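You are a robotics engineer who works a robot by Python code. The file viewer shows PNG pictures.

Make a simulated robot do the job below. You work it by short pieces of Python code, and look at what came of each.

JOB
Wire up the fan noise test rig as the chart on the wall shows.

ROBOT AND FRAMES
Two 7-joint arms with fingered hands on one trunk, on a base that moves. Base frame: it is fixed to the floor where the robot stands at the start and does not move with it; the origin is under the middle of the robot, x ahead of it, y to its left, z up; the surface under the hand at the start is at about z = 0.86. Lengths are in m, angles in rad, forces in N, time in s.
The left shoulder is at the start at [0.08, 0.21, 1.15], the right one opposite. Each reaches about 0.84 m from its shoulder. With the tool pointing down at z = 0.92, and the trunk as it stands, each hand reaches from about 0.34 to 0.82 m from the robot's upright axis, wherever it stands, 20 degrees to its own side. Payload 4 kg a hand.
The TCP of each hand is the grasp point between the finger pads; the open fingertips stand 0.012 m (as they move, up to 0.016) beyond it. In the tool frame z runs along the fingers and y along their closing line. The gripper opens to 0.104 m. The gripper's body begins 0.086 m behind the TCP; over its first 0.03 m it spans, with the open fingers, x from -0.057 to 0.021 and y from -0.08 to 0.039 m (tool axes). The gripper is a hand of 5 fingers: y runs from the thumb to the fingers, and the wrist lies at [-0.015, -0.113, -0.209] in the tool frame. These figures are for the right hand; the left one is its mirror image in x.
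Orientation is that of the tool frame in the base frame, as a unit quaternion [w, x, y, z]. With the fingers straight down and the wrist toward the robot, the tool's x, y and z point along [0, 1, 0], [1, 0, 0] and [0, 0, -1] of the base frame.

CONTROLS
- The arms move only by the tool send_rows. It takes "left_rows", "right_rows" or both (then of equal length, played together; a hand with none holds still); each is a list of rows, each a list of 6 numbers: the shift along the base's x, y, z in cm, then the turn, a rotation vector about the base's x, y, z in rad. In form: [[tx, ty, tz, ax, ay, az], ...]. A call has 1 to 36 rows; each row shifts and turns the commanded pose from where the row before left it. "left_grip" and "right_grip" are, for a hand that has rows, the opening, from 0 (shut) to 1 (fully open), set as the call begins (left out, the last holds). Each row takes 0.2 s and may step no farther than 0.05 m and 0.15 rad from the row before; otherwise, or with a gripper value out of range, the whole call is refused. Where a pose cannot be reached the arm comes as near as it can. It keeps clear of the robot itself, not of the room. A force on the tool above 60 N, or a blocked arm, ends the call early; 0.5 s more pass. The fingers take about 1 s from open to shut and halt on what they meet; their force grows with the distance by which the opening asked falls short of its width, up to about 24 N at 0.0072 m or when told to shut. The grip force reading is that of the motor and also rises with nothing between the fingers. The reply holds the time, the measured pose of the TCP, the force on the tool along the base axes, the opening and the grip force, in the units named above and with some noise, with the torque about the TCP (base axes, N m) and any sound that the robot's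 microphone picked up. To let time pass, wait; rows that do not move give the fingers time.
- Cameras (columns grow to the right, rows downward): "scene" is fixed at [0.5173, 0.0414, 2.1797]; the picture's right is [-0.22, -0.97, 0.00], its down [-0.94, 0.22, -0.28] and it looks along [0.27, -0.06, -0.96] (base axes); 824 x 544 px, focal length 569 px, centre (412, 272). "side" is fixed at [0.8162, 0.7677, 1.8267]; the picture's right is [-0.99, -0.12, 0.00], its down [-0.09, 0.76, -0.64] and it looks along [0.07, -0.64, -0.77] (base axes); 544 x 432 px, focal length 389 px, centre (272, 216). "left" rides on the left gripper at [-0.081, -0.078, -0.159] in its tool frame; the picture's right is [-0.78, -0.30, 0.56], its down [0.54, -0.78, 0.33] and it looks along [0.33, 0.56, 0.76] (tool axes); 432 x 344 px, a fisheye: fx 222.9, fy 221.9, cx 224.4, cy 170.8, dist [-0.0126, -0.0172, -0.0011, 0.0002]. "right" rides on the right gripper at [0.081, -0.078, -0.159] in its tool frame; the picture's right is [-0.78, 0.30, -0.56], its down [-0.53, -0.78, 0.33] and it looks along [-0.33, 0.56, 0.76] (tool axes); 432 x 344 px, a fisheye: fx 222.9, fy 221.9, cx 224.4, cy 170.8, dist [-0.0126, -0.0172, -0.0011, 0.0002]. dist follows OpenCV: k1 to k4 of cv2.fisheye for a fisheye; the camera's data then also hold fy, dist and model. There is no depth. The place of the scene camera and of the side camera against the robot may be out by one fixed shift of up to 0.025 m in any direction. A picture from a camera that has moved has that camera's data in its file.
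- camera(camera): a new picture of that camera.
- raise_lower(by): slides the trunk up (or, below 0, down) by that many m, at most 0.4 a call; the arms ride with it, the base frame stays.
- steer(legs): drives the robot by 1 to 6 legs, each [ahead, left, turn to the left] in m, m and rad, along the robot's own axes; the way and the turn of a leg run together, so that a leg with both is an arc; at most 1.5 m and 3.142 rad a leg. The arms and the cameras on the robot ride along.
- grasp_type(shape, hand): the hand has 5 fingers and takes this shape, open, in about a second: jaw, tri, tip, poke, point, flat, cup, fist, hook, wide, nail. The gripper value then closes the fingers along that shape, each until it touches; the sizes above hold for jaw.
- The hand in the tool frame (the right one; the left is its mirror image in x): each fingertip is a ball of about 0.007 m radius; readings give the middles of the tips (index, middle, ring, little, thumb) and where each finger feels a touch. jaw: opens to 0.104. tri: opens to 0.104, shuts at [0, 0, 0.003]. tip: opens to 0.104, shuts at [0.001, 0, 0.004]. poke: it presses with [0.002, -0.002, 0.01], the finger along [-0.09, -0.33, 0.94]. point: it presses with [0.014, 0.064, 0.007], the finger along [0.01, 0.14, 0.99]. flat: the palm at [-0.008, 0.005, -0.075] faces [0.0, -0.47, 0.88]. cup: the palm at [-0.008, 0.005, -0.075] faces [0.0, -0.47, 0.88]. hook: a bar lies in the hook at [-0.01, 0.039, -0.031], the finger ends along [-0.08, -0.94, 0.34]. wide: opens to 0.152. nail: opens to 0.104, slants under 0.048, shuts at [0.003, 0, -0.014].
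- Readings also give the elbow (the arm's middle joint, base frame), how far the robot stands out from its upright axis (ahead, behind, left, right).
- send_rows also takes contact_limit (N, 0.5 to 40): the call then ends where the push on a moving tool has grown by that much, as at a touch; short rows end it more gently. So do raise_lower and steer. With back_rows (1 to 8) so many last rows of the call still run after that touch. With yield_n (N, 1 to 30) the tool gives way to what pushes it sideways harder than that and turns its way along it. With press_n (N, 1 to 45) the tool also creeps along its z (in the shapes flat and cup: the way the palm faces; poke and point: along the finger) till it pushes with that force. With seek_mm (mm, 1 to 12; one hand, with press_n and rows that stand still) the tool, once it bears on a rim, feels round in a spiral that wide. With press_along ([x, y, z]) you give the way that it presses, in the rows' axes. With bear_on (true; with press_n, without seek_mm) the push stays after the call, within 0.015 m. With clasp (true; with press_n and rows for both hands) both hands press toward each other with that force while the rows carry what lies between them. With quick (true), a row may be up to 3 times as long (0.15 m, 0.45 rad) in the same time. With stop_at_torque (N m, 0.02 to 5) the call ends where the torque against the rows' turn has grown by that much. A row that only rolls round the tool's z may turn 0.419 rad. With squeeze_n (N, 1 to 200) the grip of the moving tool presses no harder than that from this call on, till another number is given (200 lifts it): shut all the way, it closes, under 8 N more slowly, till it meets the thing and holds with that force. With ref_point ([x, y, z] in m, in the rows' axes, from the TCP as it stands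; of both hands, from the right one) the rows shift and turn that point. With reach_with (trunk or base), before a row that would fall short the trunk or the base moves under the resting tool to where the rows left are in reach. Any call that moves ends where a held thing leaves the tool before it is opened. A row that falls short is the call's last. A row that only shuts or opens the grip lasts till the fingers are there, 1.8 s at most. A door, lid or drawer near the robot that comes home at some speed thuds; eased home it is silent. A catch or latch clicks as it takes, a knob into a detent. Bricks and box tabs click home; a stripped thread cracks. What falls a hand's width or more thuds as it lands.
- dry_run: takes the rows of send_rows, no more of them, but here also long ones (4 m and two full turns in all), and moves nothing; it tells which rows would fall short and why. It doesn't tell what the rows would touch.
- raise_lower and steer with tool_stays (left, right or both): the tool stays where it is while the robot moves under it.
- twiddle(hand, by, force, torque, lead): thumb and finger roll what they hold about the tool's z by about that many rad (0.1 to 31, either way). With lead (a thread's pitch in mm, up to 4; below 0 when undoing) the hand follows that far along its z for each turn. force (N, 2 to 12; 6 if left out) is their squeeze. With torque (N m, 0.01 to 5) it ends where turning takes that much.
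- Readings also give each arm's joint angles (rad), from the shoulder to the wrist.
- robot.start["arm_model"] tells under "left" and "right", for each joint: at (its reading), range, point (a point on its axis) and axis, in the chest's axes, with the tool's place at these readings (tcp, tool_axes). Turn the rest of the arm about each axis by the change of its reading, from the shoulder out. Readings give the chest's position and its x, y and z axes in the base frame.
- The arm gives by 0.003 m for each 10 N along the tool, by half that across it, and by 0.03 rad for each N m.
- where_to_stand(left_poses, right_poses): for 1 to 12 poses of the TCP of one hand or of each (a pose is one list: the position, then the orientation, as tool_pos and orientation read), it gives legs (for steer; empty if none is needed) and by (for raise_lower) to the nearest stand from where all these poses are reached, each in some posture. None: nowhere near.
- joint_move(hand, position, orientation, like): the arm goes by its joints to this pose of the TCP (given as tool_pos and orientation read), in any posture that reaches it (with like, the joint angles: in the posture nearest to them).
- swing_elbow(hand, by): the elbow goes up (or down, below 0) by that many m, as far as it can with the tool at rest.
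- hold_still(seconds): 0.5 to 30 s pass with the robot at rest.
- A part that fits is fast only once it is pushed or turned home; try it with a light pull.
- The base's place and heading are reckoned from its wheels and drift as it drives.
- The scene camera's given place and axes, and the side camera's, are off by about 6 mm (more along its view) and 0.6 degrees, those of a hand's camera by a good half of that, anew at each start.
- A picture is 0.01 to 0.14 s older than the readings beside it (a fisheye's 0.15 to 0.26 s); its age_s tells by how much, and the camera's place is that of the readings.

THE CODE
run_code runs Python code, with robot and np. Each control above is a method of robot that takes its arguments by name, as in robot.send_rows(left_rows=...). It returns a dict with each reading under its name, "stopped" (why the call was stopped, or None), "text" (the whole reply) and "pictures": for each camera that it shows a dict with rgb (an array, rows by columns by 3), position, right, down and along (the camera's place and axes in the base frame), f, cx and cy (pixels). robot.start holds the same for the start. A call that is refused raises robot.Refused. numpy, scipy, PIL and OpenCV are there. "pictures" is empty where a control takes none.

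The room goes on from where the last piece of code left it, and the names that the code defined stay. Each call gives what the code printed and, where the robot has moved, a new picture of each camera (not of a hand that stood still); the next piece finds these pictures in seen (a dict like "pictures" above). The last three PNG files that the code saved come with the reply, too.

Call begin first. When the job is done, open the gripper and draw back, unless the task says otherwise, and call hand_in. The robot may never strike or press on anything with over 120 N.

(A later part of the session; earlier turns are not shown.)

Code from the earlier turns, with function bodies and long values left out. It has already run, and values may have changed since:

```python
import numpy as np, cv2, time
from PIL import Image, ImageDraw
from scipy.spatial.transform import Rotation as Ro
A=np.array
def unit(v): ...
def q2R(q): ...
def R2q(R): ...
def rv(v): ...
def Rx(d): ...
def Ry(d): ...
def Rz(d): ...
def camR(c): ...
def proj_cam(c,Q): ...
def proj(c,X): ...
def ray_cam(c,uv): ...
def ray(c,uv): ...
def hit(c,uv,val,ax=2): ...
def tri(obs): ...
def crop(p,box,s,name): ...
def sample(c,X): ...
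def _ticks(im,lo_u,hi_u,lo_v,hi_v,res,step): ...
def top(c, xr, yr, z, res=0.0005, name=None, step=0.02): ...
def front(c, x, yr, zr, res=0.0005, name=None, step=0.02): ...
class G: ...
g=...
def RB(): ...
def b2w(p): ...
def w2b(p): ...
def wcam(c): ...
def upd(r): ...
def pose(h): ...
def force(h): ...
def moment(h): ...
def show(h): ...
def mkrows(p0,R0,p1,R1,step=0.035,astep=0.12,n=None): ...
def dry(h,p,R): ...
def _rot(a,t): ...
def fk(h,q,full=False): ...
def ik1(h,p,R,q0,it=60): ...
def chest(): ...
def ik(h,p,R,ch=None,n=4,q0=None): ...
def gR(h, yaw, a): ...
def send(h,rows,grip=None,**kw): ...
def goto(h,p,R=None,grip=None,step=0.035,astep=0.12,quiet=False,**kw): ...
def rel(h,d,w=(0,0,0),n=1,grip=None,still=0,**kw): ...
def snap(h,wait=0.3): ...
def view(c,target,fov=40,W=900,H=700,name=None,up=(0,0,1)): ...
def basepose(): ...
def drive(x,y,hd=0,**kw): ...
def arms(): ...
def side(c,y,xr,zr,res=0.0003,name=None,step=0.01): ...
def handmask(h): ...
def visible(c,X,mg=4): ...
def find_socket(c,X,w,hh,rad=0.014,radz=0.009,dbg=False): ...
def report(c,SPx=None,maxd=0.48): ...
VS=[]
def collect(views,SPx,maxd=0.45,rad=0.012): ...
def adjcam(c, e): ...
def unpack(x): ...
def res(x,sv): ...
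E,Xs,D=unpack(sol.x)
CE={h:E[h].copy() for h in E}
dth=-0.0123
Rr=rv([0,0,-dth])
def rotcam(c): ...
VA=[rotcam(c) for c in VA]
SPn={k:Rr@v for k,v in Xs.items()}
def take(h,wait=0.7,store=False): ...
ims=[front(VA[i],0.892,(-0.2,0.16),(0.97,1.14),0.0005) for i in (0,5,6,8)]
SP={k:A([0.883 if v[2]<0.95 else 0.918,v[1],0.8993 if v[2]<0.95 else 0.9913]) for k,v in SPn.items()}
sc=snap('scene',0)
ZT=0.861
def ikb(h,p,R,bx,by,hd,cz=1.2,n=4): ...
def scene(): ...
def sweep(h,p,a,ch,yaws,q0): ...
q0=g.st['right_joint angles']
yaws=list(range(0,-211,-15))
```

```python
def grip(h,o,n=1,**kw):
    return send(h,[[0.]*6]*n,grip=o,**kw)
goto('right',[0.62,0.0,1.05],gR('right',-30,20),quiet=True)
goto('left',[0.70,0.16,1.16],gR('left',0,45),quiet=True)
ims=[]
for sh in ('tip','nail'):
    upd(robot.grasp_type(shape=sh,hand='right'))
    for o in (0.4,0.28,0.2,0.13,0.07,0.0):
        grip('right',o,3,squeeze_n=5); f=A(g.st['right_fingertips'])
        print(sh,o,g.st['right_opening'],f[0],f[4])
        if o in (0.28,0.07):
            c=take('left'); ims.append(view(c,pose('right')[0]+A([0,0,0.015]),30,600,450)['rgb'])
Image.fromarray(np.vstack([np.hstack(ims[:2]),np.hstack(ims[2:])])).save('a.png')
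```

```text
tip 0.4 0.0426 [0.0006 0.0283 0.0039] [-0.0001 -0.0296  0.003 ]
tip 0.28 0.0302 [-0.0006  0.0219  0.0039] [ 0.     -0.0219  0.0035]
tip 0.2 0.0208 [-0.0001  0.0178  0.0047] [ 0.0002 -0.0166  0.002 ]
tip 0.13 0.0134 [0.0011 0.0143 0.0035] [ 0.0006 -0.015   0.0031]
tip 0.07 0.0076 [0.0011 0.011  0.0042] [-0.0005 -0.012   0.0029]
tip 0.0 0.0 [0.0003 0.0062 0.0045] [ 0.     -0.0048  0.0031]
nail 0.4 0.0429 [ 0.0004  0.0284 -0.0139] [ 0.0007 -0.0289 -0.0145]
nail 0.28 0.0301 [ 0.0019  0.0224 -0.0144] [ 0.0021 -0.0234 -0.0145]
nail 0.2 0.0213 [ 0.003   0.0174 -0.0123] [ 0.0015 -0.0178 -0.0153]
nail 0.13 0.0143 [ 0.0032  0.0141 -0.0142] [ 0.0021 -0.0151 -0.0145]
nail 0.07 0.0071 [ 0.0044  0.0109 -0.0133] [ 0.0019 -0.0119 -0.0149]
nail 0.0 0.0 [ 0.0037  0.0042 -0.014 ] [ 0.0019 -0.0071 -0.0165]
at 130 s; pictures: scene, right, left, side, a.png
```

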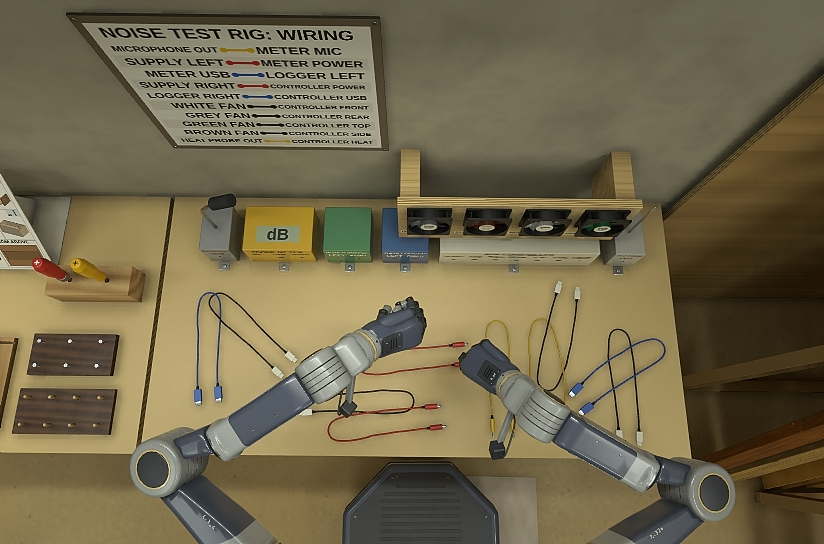

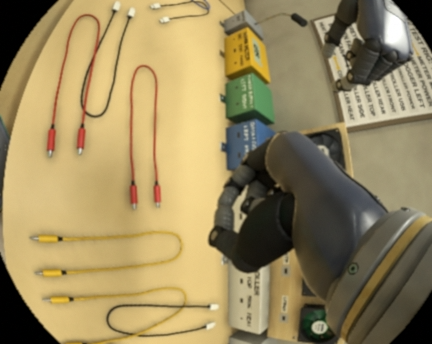

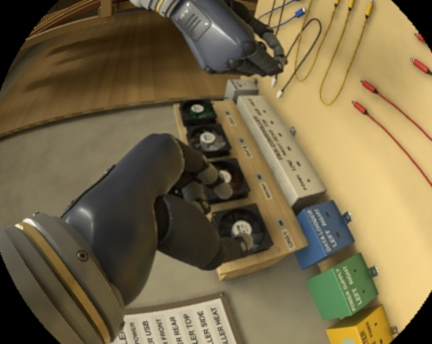

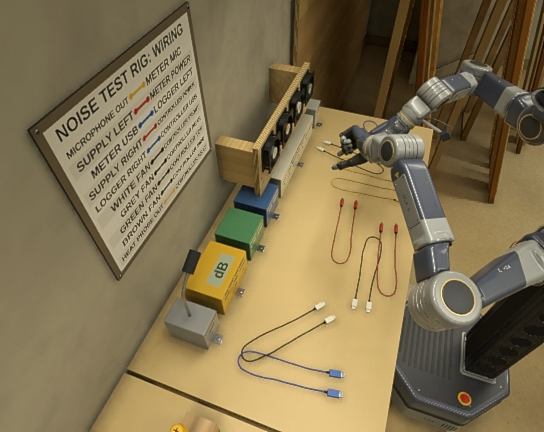

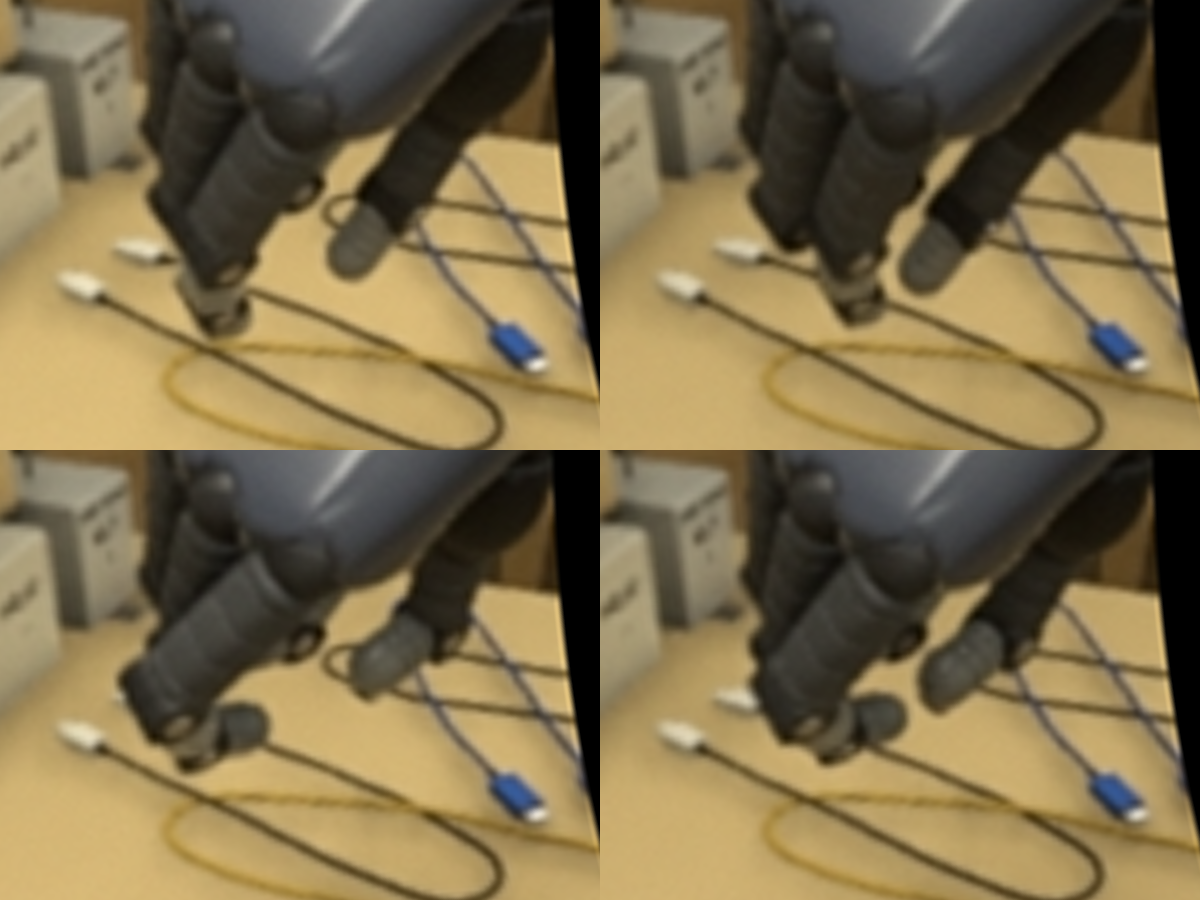

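```python
PC=A([0.0003,0,0.0036])
upd(robot.grasp_type(shape='tip',hand='right'))
grip('right',0.3,2)
goto('left',[0.62,0.42,1.15],gR('left',30,45),quiet=True)
print(dry('right',[0.505,-0.04,0.93],gR('right',0,0)))
print(dry('right',[0.505,-0.04,0.87],gR('right',0,0)))
print(ikb('right',(0.505,-0.04,0.87),gR('right',0,0),0.14,0.11,0)); arms()
```

```text
every row is in reach
right fingertips at the last pose, as now bent (base frame): [[0.487, -0.137, 0.927], [0.489, -0.165, 0.978], [0.505, -0.172, 0.985], [0.515, -0.176, 0.992], [0.476, -0.183, 0.928]]
every row is in reach
right fingertips at the last pose, as now bent (base frame): [[0.487, -0.137, 0.867], [0.489, -0.165, 0.918], [0.505, -0.172, 0.925], [0.515, -0.176, 0.932], [0.476, -0.183, 0.868]]
(0.5, array([ 1.2 ,  0.78, -1.47,  1.89,  1.35, -1.51, -0.98]), array([ 0.28, -0.31,  0.98]))
left tcp [0.622 0.419 1.15 ] elbow [0.244 0.611 1.19 ] q [1.435, 1.562, -1.107, 2.032, 1.466, -1.075, -0.689]
right tcp [ 0.618 -0.     1.05 ] elbow [ 0.405 -0.348  1.163] q [0.883, 1.456, -1.316, 1.983, 1.237, -1.196, -0.044]
chest [0.1386 0.1145 1.2033] base [0.1466 0.105  0.6121]
at 135 s; pictures: scene, right, left, side
```

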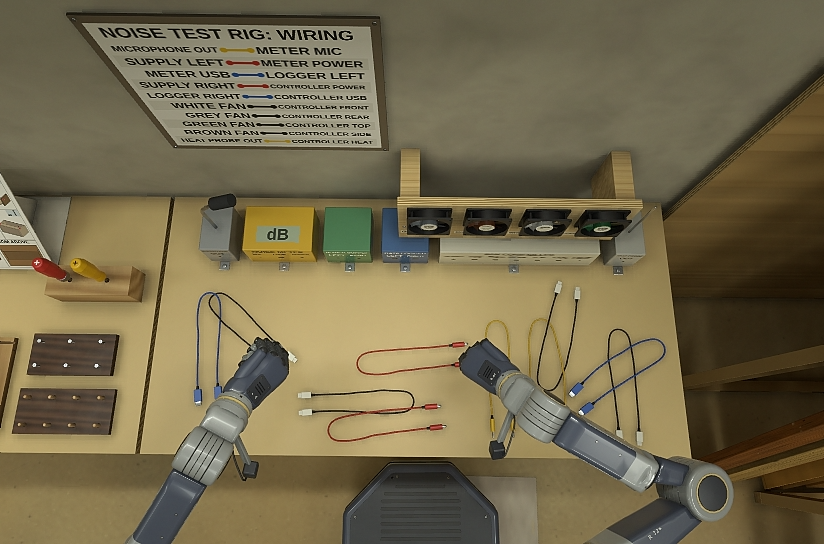

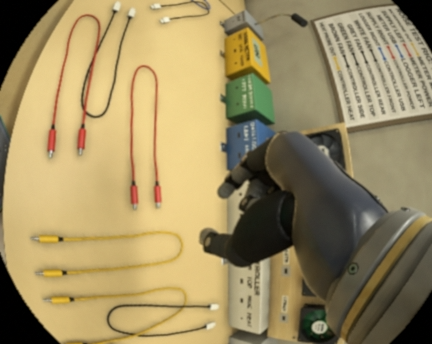

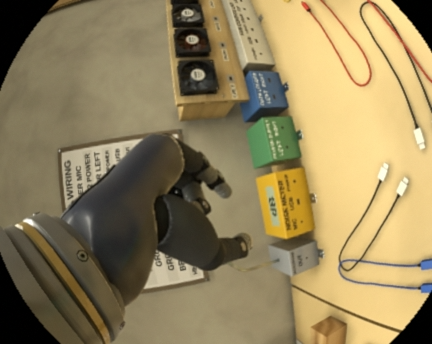

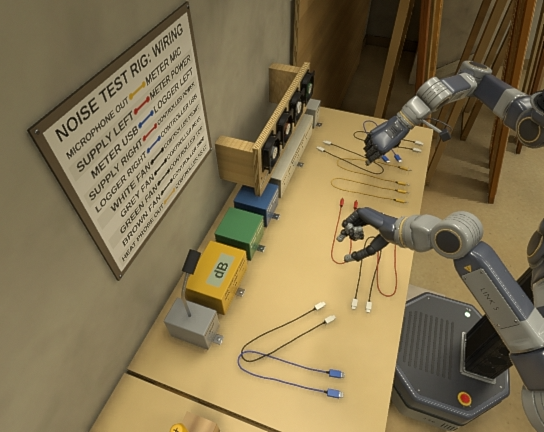

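```python
def pc(h):
    p,R=pose(h); return p+R@(PC*A([1 if h=='right' else -1,1,1]))
def tips(h):
    p,R=pose(h); f=A(g.st[h+'_fingertips']); return p+R@f[0],p+R@f[4]
goto('right',[0.59,0.0,0.895],gR('right',0,0))
c=take('right'); top(c,(0.46,0.56),(-0.16,0.0),0.865,0.00015,'a.png',0.01)
r=rel('right',[0,0,-0.035],n=14,contact_limit=3); print(r['text'])
upd(robot.hold_still(seconds=0.6)); show('right'); print(tips('right'),pc('right'))
rel('right',[0,0,0.02]); show('right')
```

```text
right t=136.5 p [0.5908 0.0033 0.8953] F [-0.   0.2 -0.2] M [ 0.05  0.04 -0.01] open 0.0331 gf 0.1 stop: None
   err 3.4 mm 0.6 deg
time_s: 140.0
left_tool_pos: [0.7047, 0.2572, 1.1509]
left_orientation: [-0.056, 0.914, 0.129, 0.38]
left_contact_force: [0.6, 0.4, 0.5]
left_moment: [-0.02, -0.01, 0.0]
left_opening: 0.0343
left_grip_force: 0.0
left_shape: tip
left_fingertips: [[-0.0006, 0.0255, 0.004], [0.0091, -0.0036, -0.0467], [0.0249, -0.0087, -0.0547], [0.0362, -0.0074, -0.0612], [0.0, -0.0265, 0.0034]]
left_joint angles: [1.435, 1.564, -1.107, 2.03, 1.466, -1.077, -0.688]
left_elbow: [0.3844, 0.5378, 1.1882]
right_tool_pos: [0.5756, -0.1404, 0.8707]
right_orientation: [-0.004, 0.12, 0.993, 0.002]
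right_contact_force: [-0.3, 0.0, 0.1]
right_moment: [0.0, 0.0, 0.02]
right_opening: 0.027
right_grip_force: 4.9
right_shape: tip
right_fingertips: [[0.001, 0.0154, 0.0036], [-0.008, -0.0037, -0.0509], [-0.0251, -0.0065, -0.0593], [-0.0356, -0.0077, -0.0645], [0.0003, -0.017, 0.0029]]
right_joint angles: [0.866, 1.096, -1.543, 1.522, 1.648, -1.197, -1.011]
right_elbow: [0.3032, -0.4044, 1.0654]
right joints allow a turn about the tool's z of: [2.269, -2.443]
trunk travel left (down, up): [-0.577, 0.263]
robot x, y, heading: [0.1675, 0.0667, -0.232]
stands out: [0.507, 0.272, 0.587, 0.491]
chest position: [0.1622, 0.0776, 1.2035]
chest axes: [[0.9739, -0.2269, 0.0066], [0.2269, 0.9739, -0.0094], [-0.0043, 0.0106, 0.9999]]
stopped in row 12 (right hand): the force on the tool changed by as much as was asked; the commanded pose now lies on the row's line, as far along as the tool got
right t=140.6 p [0.5915 0.0028 0.871 ] F [0.4 0.8 0.7] M [-0.02 -0.    0.  ] open 0.0311 gf 0.0 stop: None
(array([0.5909, 0.0243, 0.8672]), array([ 0.5918, -0.0206,  0.8675])) [0.5911 0.0028 0.8674]
right t=141.3 p [0.5916 0.0012 0.8917] F [ 0.6 -0.4  0.3] M [-0.01  0.01 -0.01] open 0.0336 gf 0.0 stop: None
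at 141 s; pictures: scene, right, side, a.png
```

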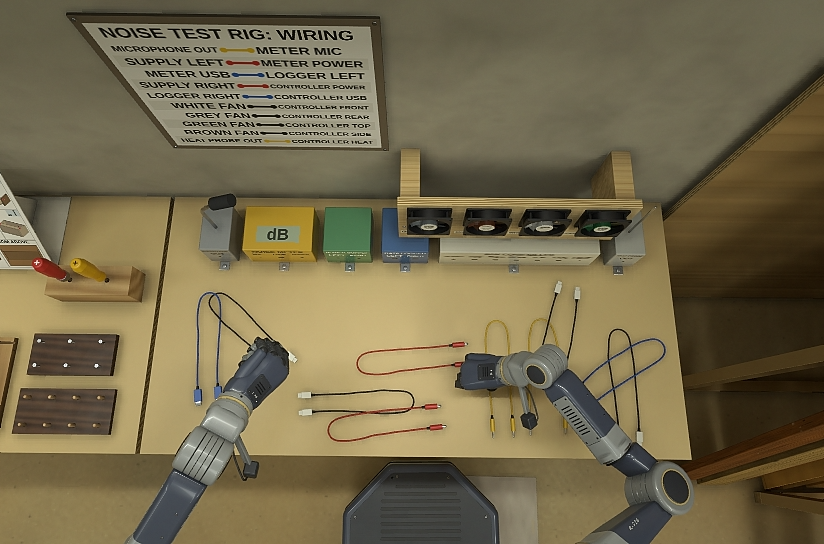

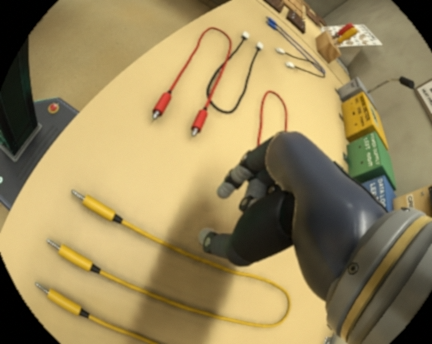

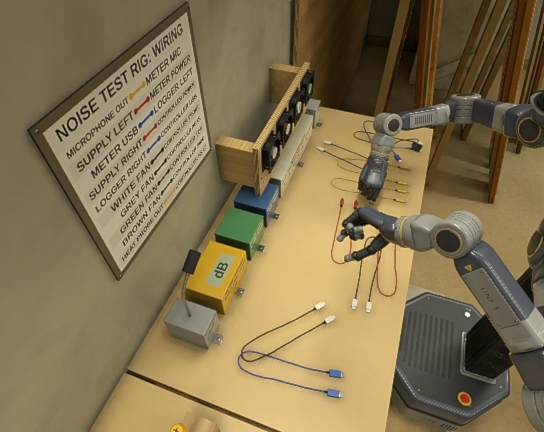

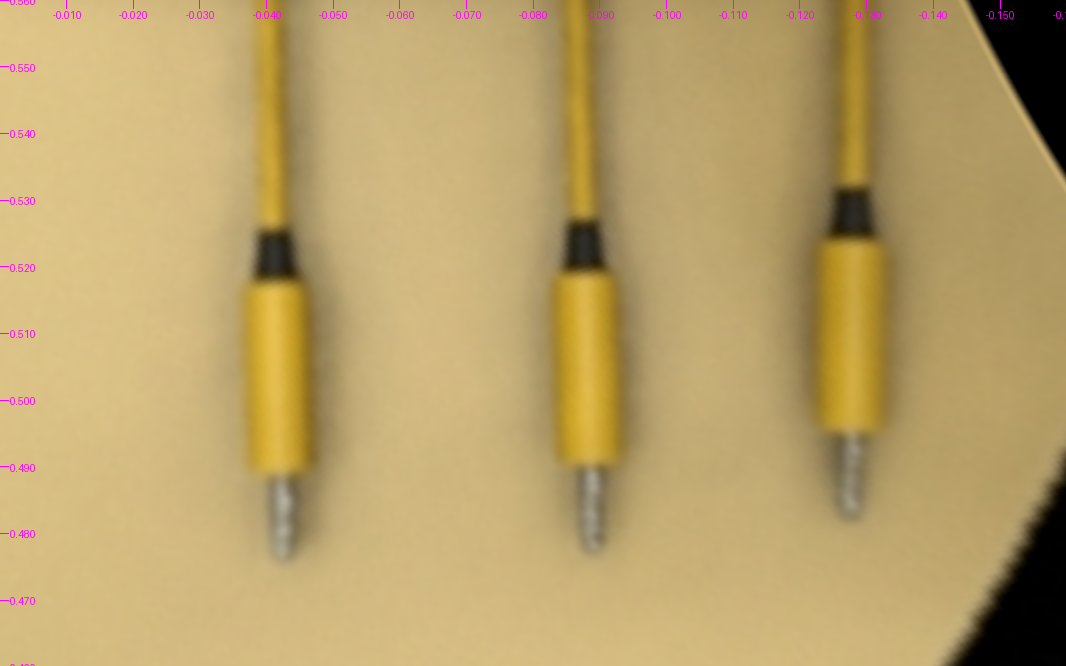

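```python
lib7 = r'''
PC=A([0.0003,0,0.0036]); ZT=0.8603
def PCh(h): return PC*A([1 if h=='right' else -1,1,1])
def pc(h):
    p,R=pose(h); return p+R@PCh(h)
def tips(h):
    p,R=pose(h); f=A(g.st[h+'_fingertips']); return p+R@f[0],p+R@f[4]
def grip(h,o,n=1,**kw):
    return send(h,[[0.]*6]*n,grip=o,**kw)
def rest(s=0.5): return upd(robot.hold_still(seconds=s))
def take(h,wait=0.7):
    if wait: rest(wait)
    c=adjcam(snap(h,0),CE[h]); c['hand']=h; c['tp'],c['tR']=pose(h)
    return c
def fine(h,C,R,tol=0.0006,n=2):
    # put the pinch centre at C
    for i in range(n):
        rest(0.5); p,R0=pose(h); d=A(C)-R@PCh(h)-p; w=Ro.from_matrix(R@R0.T).as_rotvec()
        if np.linalg.norm(d)<tol and np.linalg.norm(w)<0.006: return
        if np.linalg.norm(d)>0.012 or np.linalg.norm(w)>0.06: print('fine: far off',d,w); return
        rel(h,d,w,n=1)
    rest(0.5)
def gopc(h,C,R,**kw):
    kw.setdefault('quiet',True)
    p0,R0=pose(h); p=A(C)-R@PCh(h); rows=mkrows(p0,R0,p,R,kw.pop('step',0.035),kw.pop('astep',0.12)); kw.pop('quiet'); gr=kw.pop('grip',None)
    while rows:
        r=send(h,rows[:36],gr,**kw); rows=rows[36:]
        if r['stopped']: print('STOP',r['stopped']); break
    p1,R1=pose(h); e=np.linalg.norm(p1-p); ea=np.degrees(Ro.from_matrix(R1@R.T).magnitude())
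    if e>0.008 or ea>2: print('gopc err %.1f mm %.1f deg'%(e*1e3,ea)); show(h)
    el=b2w(g.st[h+'_elbow'])
    if el[2]<0.99: print('low elbow',el)
    return r
def touches(r,h):
    return [l for l in r['text'].split('\n') if ('touch' in l or 'sound' in l or 'heard' in l or 'click' in l or 'thud' in l)]
'''
open('lib7.py','w').write(lib7); exec(lib7)
h='right'; R=gR(h,1.5,0); C=A([0.5045,-0.0417,0.868])
gopc(h,C+[0,0,0.022],R,grip=0.26); fine(h,C+[0,0,0.022],R)
c=take(h,0); top(c,(0.46,0.56),(-0.10,0.0),0.865,0.0002,'a.png',0.01)
gopc(h,C+[0,0,0.002],R,step=0.006); fine(h,C,R); show(h); print(pc(h),tips(h))
r=grip(h,0,6,squeeze_n=12); print(r['text'].split('right_tool_pos')[1]); print(tips(h))
c=take(h,0.5); crop(c,(140,130,300,290),5,'b.png')
rel(h,[0,0,0.03],n=4); c=take(h); show(h); crop(c,(140,130,300,290),5,'c.png')
```

```text
right t=148.3 p [ 0.5045 -0.0426  0.8711] F [0.2 0.  0.7] M [ 0.04 -0.    0.03] open 0.0272 gf 0.1 stop: None
[ 0.5042 -0.0426  0.8675] (array([ 0.5036, -0.0218,  0.8665]), array([ 0.5048, -0.0632,  0.8683]))
: [0.4797, -0.1614, 0.8736]
right_orientation: [0.001, 0.108, 0.994, -0.001]
right_contact_force: [-0.6, -0.1, 2.3]
right_mean force: [-0.07, 0.17, 1.56]
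right_moment: [0.01, 0.02, -0.02]
right_opening: 0.002
right_grip_force: 5.2
right_shape: tip
right_fingertips: [[0.001, 0.0074, 0.0044], [-0.0089, -0.0041, -0.0531], [-0.0248, -0.0078, -0.0612], [-0.0363, -0.0072, -0.0673], [0.0003, -0.0112, 0.003]]
right_touch: [[0.0015, 0.0026, 0.0059], -, -, -, [0.0004, -0.0063, 0.0055]]
right_joint angles: [1.23, 1.037, -1.679, 1.841, 1.581, -1.255, -1.03]
right_elbow: [0.206, -0.4158, 1.0526]
right joints allow a turn about the tool's z of: [3.84, -2.793]
trunk travel left (down, up): [-0.577, 0.263]
robot x, y, heading: [0.1675, 0.0667, -0.232]
stands out: [0.506, 0.272, 0.587, 0.528]
chest position: [0.1604, 0.0767, 1.2026]
chest axes: [[0.9739, -0.2268, 0.0074], [0.2269, 0.9739, -0.0094], [-0.005, 0.0108, 0.9999]]
(array([ 0.5032, -0.034 ,  0.8692]), array([ 0.5044, -0.0526,  0.8706]))
right t=153.0 p [ 0.5029 -0.0418  0.8857] F [-0.  -0.4 -0.6] M [-0.01  0.03  0.01] open 0.0002 gf 12.1 stop: None
at 153 s; pictures: scene, right, side, a.png, b.png, c.png
```

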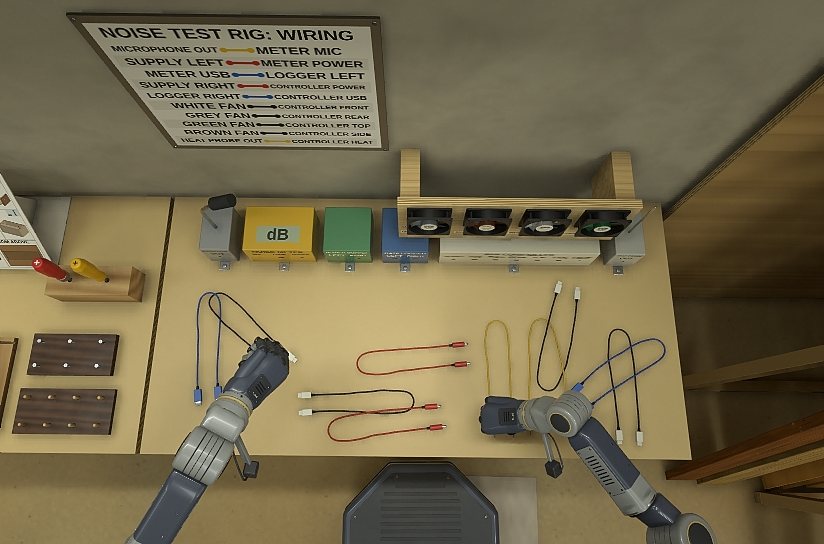

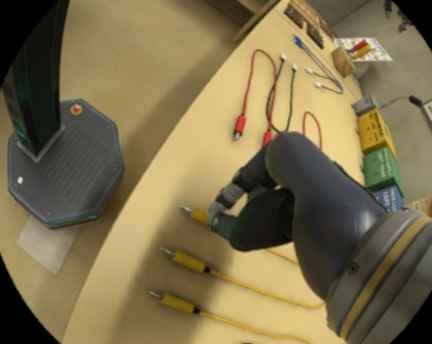

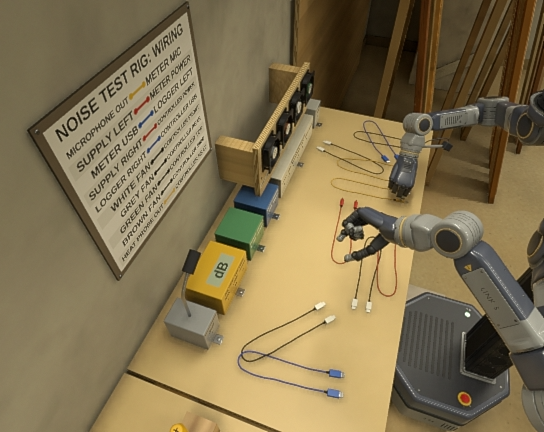

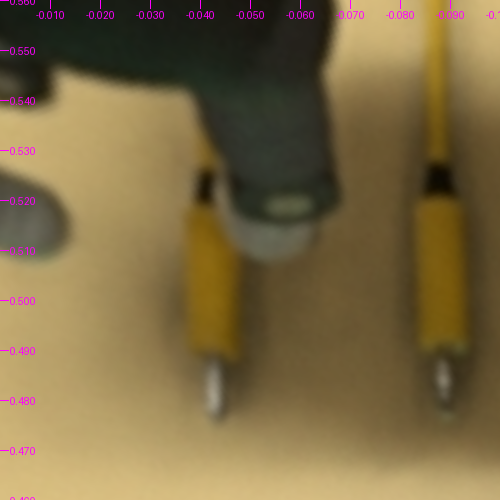

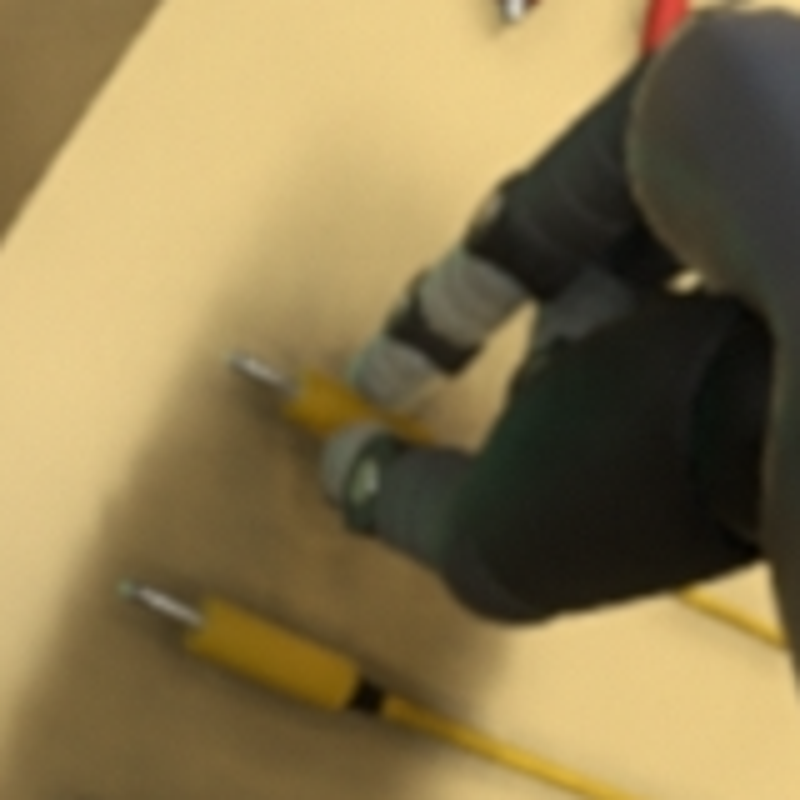

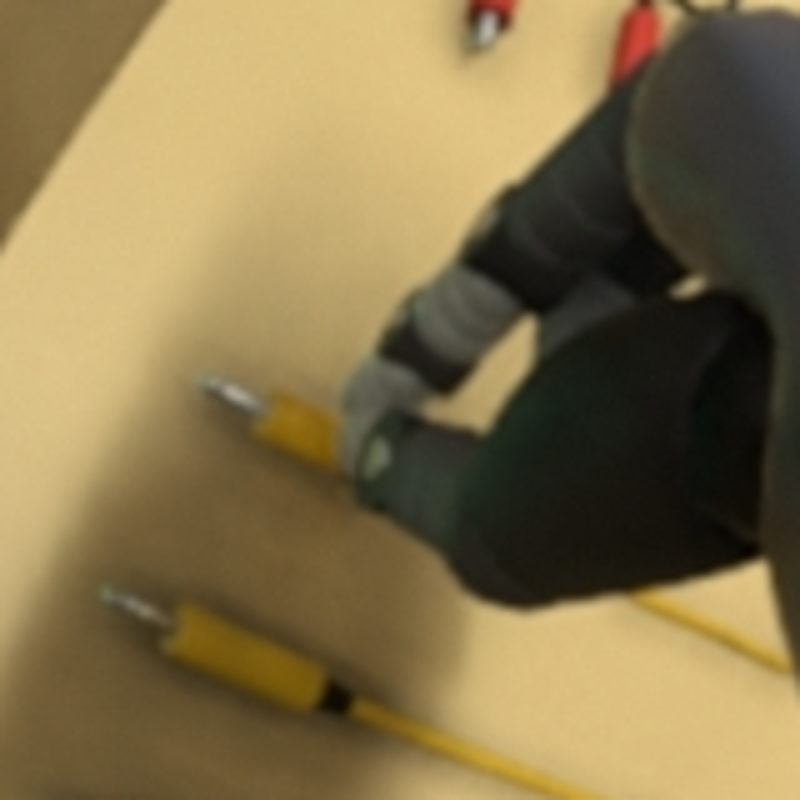

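```python
def brief(r,h):
    L=r['text'].split('\n'); 
    for l in L:
        if l.startswith(h+'_touch') or l.startswith(h+'_mean') or not (l.startswith(('left','right','time','trunk','robot','stands','chest'))): print('  |',l)
    t=tips(h); print('  tips',t[0],t[1],'open',g.st[h+'_opening'],'gf',g.st[h+'_grip_force'],'F',force(h).round(1))
grip(h,0.22,4); fine(h,C+[0,0,0.018],R)
c=take(h,0); top(c,(0.46,0.56),(-0.10,0.0),0.865,0.0002,'a.png',0.01)
gopc(h,C+[0,0,0.002],R,step=0.006); fine(h,C+[0,0,0.001],R)
r=send(h,[[0.]*6]*8,press_n=4); brief(r,h)
r=send(h,[[0.]*6]*8,grip=0,press_n=4,squeeze_n=5); brief(r,h)
c=take(h,0.5); crop(c,(140,130,300,290),5,'b.png')
r=rel(h,[0,0,0.024],n=4); brief(r,h); c=take(h); show(h); crop(c,(140,130,300,290),5,'c.png')
```

```text
| right_mean force: [0.65, 0.3, 3.43]
  | right_touch: [[0.0035, 0.0199, 0.0114], -, -, -, -]
  tips [ 0.5058 -0.0242  0.8684] [ 0.5072 -0.0608  0.8692] open 0.0245 gf 0.0 F [0.3 0.5 4.8]
  | right_mean force: [0.8, 0.88, 4.48]
  | right_touch: [[0.0003, 0.0041, 0.0068], -, -, -, [-0.0003, -0.0057, 0.0056]]
  tips [ 0.5049 -0.035   0.8703] [ 0.5067 -0.0527  0.8717] open 0.0004 gf 4.4 F [-0.3  0.3  2.7]
  | stopped in row 4 (right hand): the held thing left the tool; the commanded pose is now the measured one
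  tips [ 0.5034 -0.0406  0.8816] [ 0.5055 -0.0499  0.8831] open 0.0 gf 5.4 F [ 0.2 -0.6  0.6]
right t=166.3 p [ 0.5057 -0.0425  0.8845] F [-1.  -0.4  0. ] M [-0.02  0.    0.  ] open 0.0 gf 5.3 stop: None
at 166 s; pictures: scene, side, a.png, b.png, c.png
```

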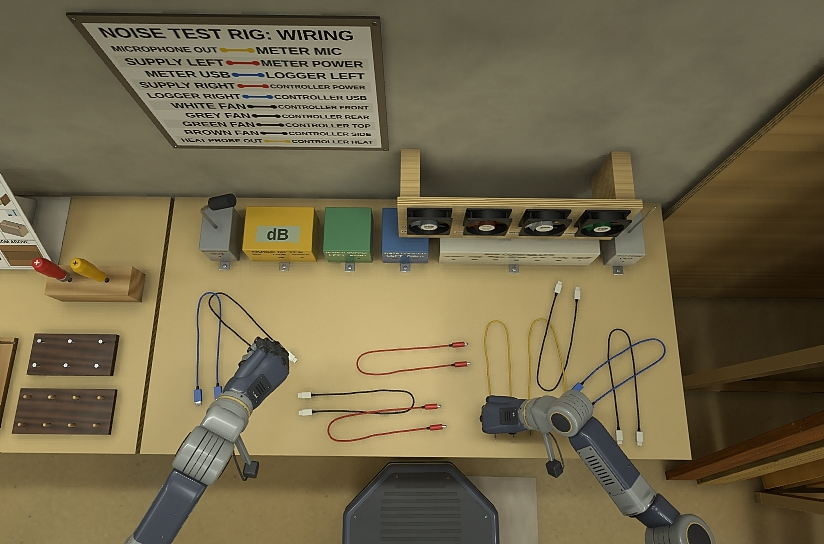

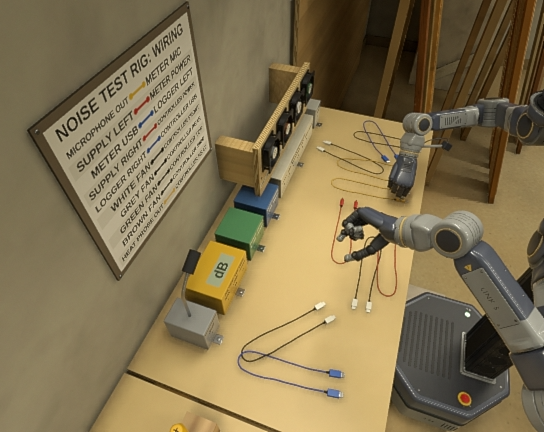

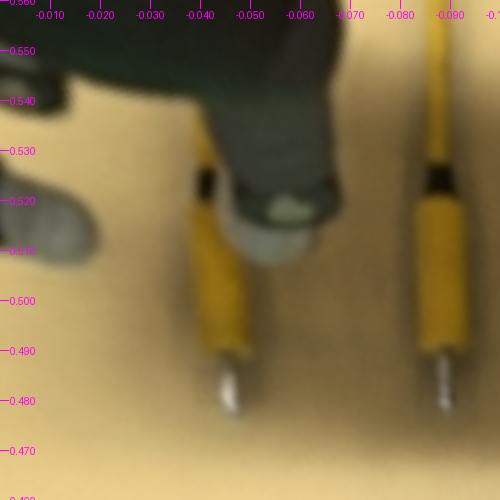

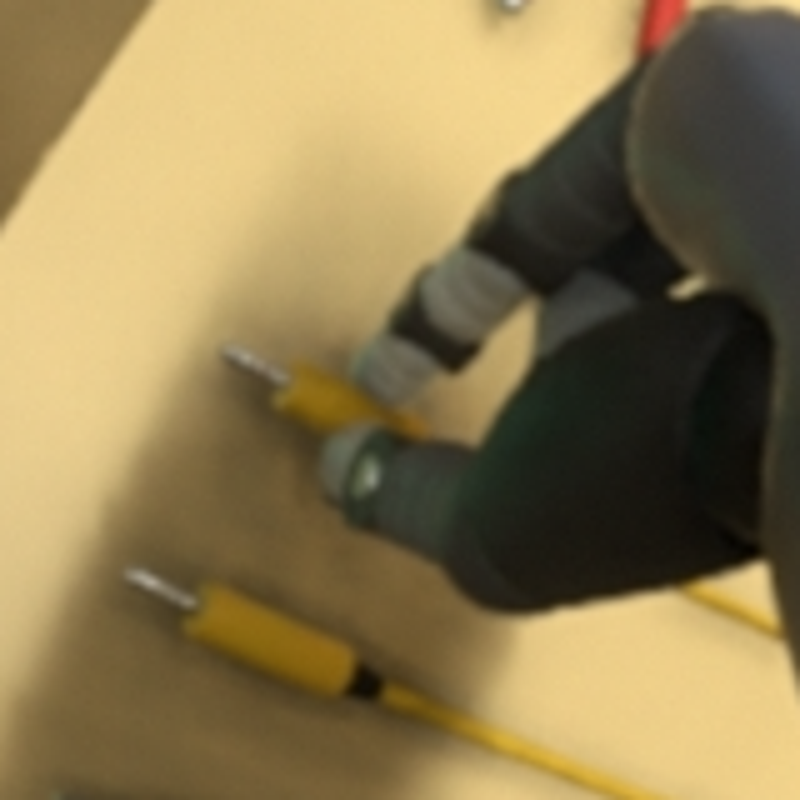

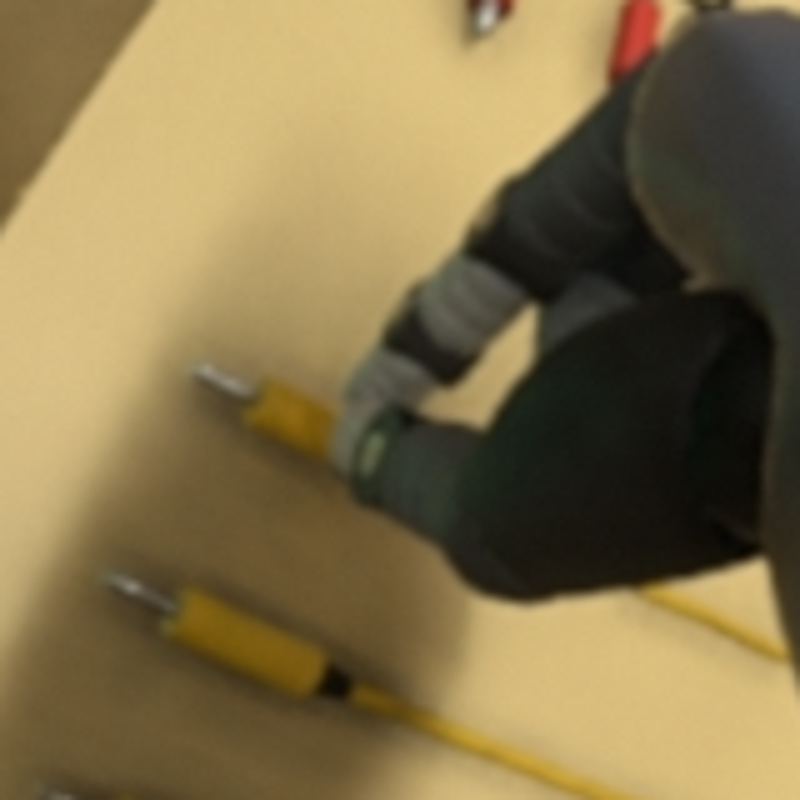

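```python
rel(h,[0,0,0.02],n=2)
upd(robot.grasp_type(shape='nail',hand='right'))
grip(h,0.2,6)
PC=A([0.0025,0,-0.0143])
R=gR(h,-6,0); C=A([0.505,-0.0435,0.868])
gopc(h,C+[0,0,0.02],R); fine(h,C+[0,0,0.02],R)
c=take(h,0); top(c,(0.46,0.56),(-0.10,0.0),0.8655,0.0002,'a.png',0.01); print(g.st['right_fingertips'],g.st['right_opening'])
```

```text
[[0.0033, 0.0175, -0.0134], [-0.0095, -0.0033, -0.0469], [-0.0251, -0.0072, -0.0564], [-0.0357, -0.0075, -0.0625], [0.0017, -0.0177, -0.0152]] 0.0209
at 174 s; pictures: scene, right, side, a.png
```

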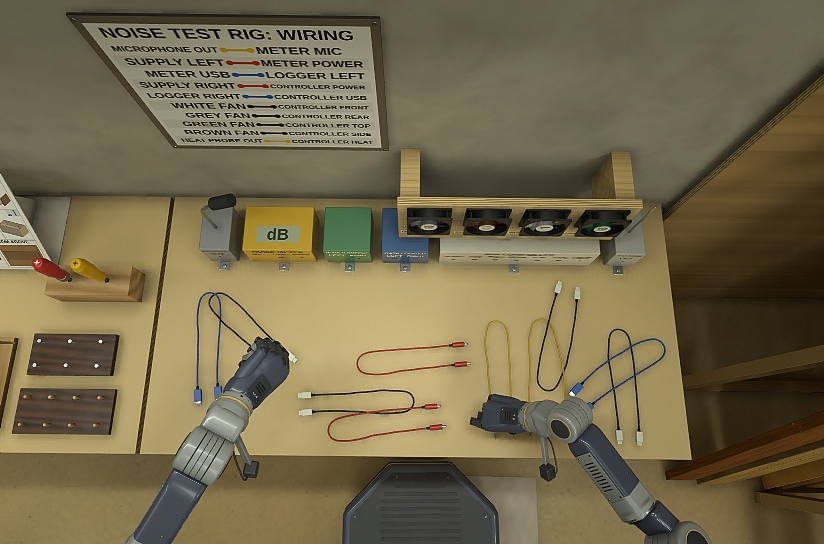

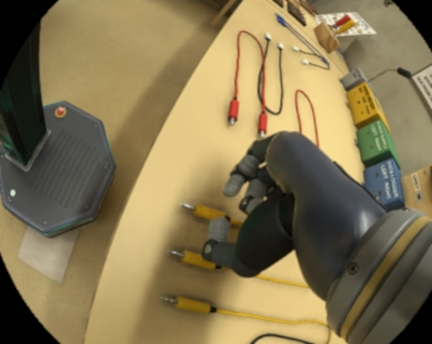

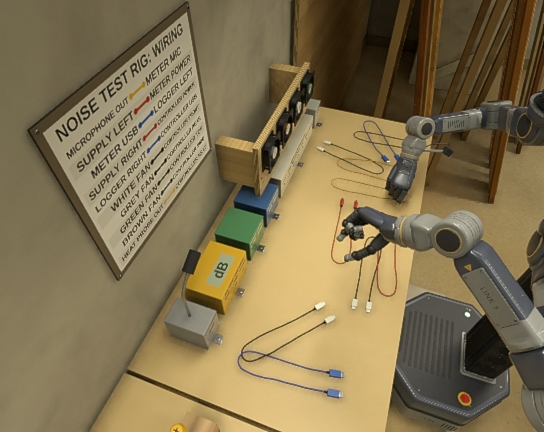

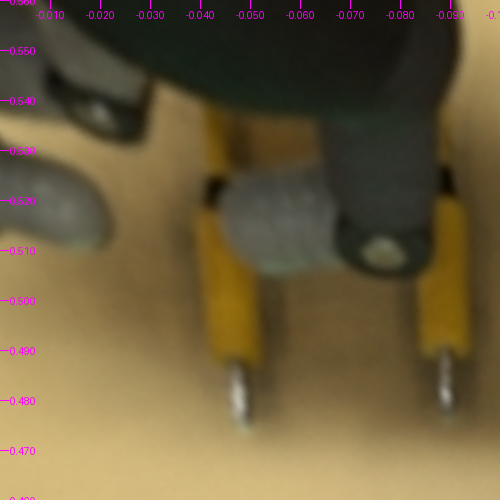

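```python
R=gR(h,6.7,0); C=A([0.5045,-0.046,0.868])
gopc(h,C+[0,0,0.015],R); fine(h,C+[0,0,0.015],R)
gopc(h,C+[0,0,0.004],R,step=0.006); fine(h,C+[0,0,0.003],R); show(h)
r=send(h,[[0.]*6]*8,press_n=3); brief(r,h)
r=send(h,[[0.]*6]*8,grip=0,press_n=3,squeeze_n=5); brief(r,h)
c=take(h,0.5); crop(c,(140,130,300,290),5,'b.png')
r=rel(h,[0,0,0.024],n=4); brief(r,h); c=take(h); show(h); crop(c,(140,130,300,290),5,'c.png'); print(g.st['right_fingertips'])
```

```text
right t=181.2 p [ 0.5077 -0.0456  0.8581] F [1.1 0.6 3.2] M [-0.18 -0.05  0.08] open 0.0217 gf 0.1 stop: None
  | right_mean force: [0.16, 0.09, 3.1]
  | right_touch: [-, -, -, -, [0.0013, -0.0418, -0.012]]
  tips [ 0.5022 -0.0286  0.8717] [ 0.5074 -0.0645  0.8739] open 0.022 gf 0.1 F [-0.9  1.2  1.8]
  | right_mean force: [-0.14, -0.46, 2.54]
  | right_touch: [[0.0007, 0.0018, -0.0087], -, -, -, [0.0002, -0.0065, -0.0095]]
  tips [ 0.5026 -0.0389  0.8696] [ 0.5056 -0.0589  0.8713] open 0.0046 gf 4.8 F [-0.8 -0.2  2.4]
  | right_touch: [[0.0002, 0.0019, -0.0088], -, -, -, [0.0004, -0.0062, -0.0087]]
  tips [ 0.5026 -0.0383  0.8922] [ 0.5055 -0.0583  0.8939] open 0.0043 gf 5.0 F [-0.5  0.3 -0.5]
right t=188.8 p [ 0.5068 -0.0456  0.8784] F [-0.6  0.6  0.1] M [0.02 0.   0.01] open 0.0043 gf 4.9 stop: None
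[[0.0033, 0.0077, -0.0135], [-0.0078, -0.0024, -0.0568], [-0.0253, -0.0056, -0.064], [-0.0374, -0.0061, -0.0698], [0.0029, -0.0126, -0.0152]]
at 189 s; pictures: scene, right, side, b.png, c.png
```

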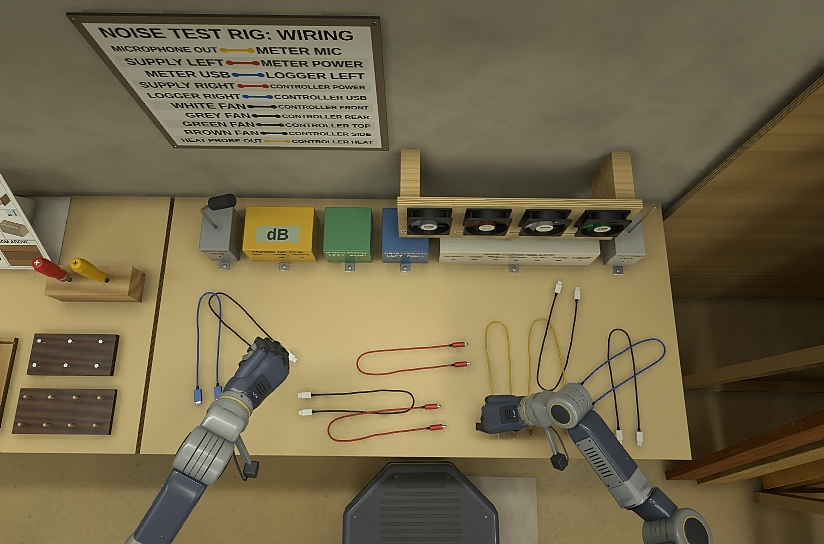

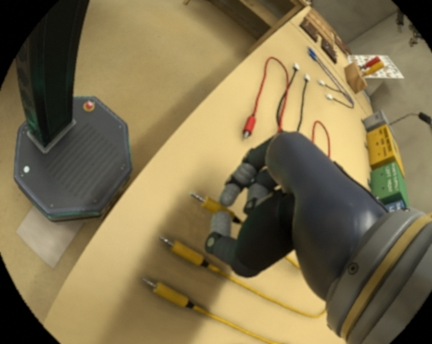

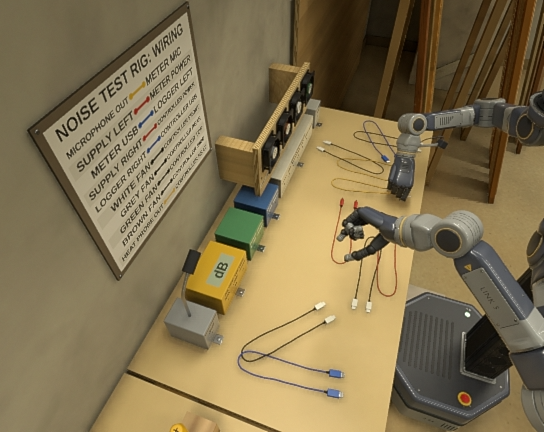

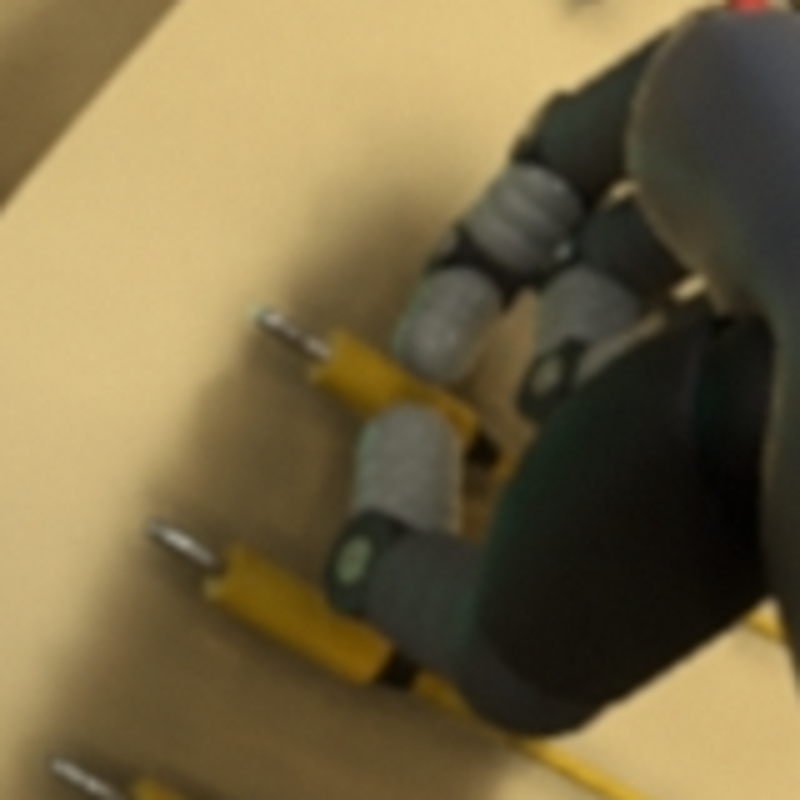

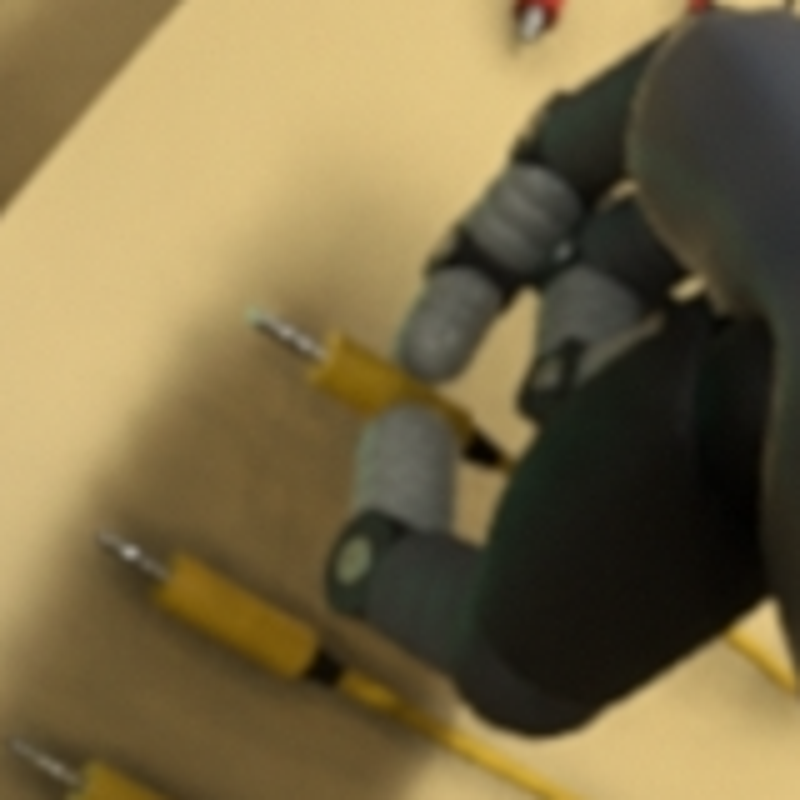

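```python
def path(h,pts,step=0.02,astep=0.1,**kw):
    # pts: list of (pinch centre, R); one smooth call
    p0,R0=pose(h); rows=[]
    for C,R in pts:
        p=A(C)-R@PCh(h); rows+=mkrows(p0,R0,p,R,step,astep); p0,R0=p,R
    while rows:
        r=send(h,rows[:36],**kw); rows=rows[36:]
        if r['stopped']: print('STOP',r['stopped']); break
    p1,R1=pose(h); e=np.linalg.norm(p1-p); ea=np.degrees(Ro.from_matrix(R1@R.T).magnitude())
    if e>0.008 or ea>2: print('path err %.1f mm %.1f deg'%(e*1e3,ea)); show(h)
    el=b2w(g.st[h+'_elbow'])
    if el[2]<0.99: print('low elbow',el)
    return r
r=path(h,[((0.52,-0.04,0.95),gR(h,0,0)),((0.60,0.06,0.97),gR(h,-40,0)),((0.70,0.12,0.96),gR(h,-70,0)),((0.78,0.14,0.93),gR(h,-90,0)),((0.78,0.14,0.89),gR(h,-90,0))],step=0.015)
brief(r,h); c=take(h); crop(c,(140,130,300,290),5,'c.png')
```

```text
| right_touch: [[0.0, 0.0018, -0.0085], -, -, -, [0.0008, -0.0067, -0.009]]
  tips [0.7879 0.1421 0.8887] [0.7686 0.1403 0.8901] open 0.0049 gf 5.1 F [-0.5  0.6 -0.3]
at 196 s; pictures: scene, right, side, c.png
```

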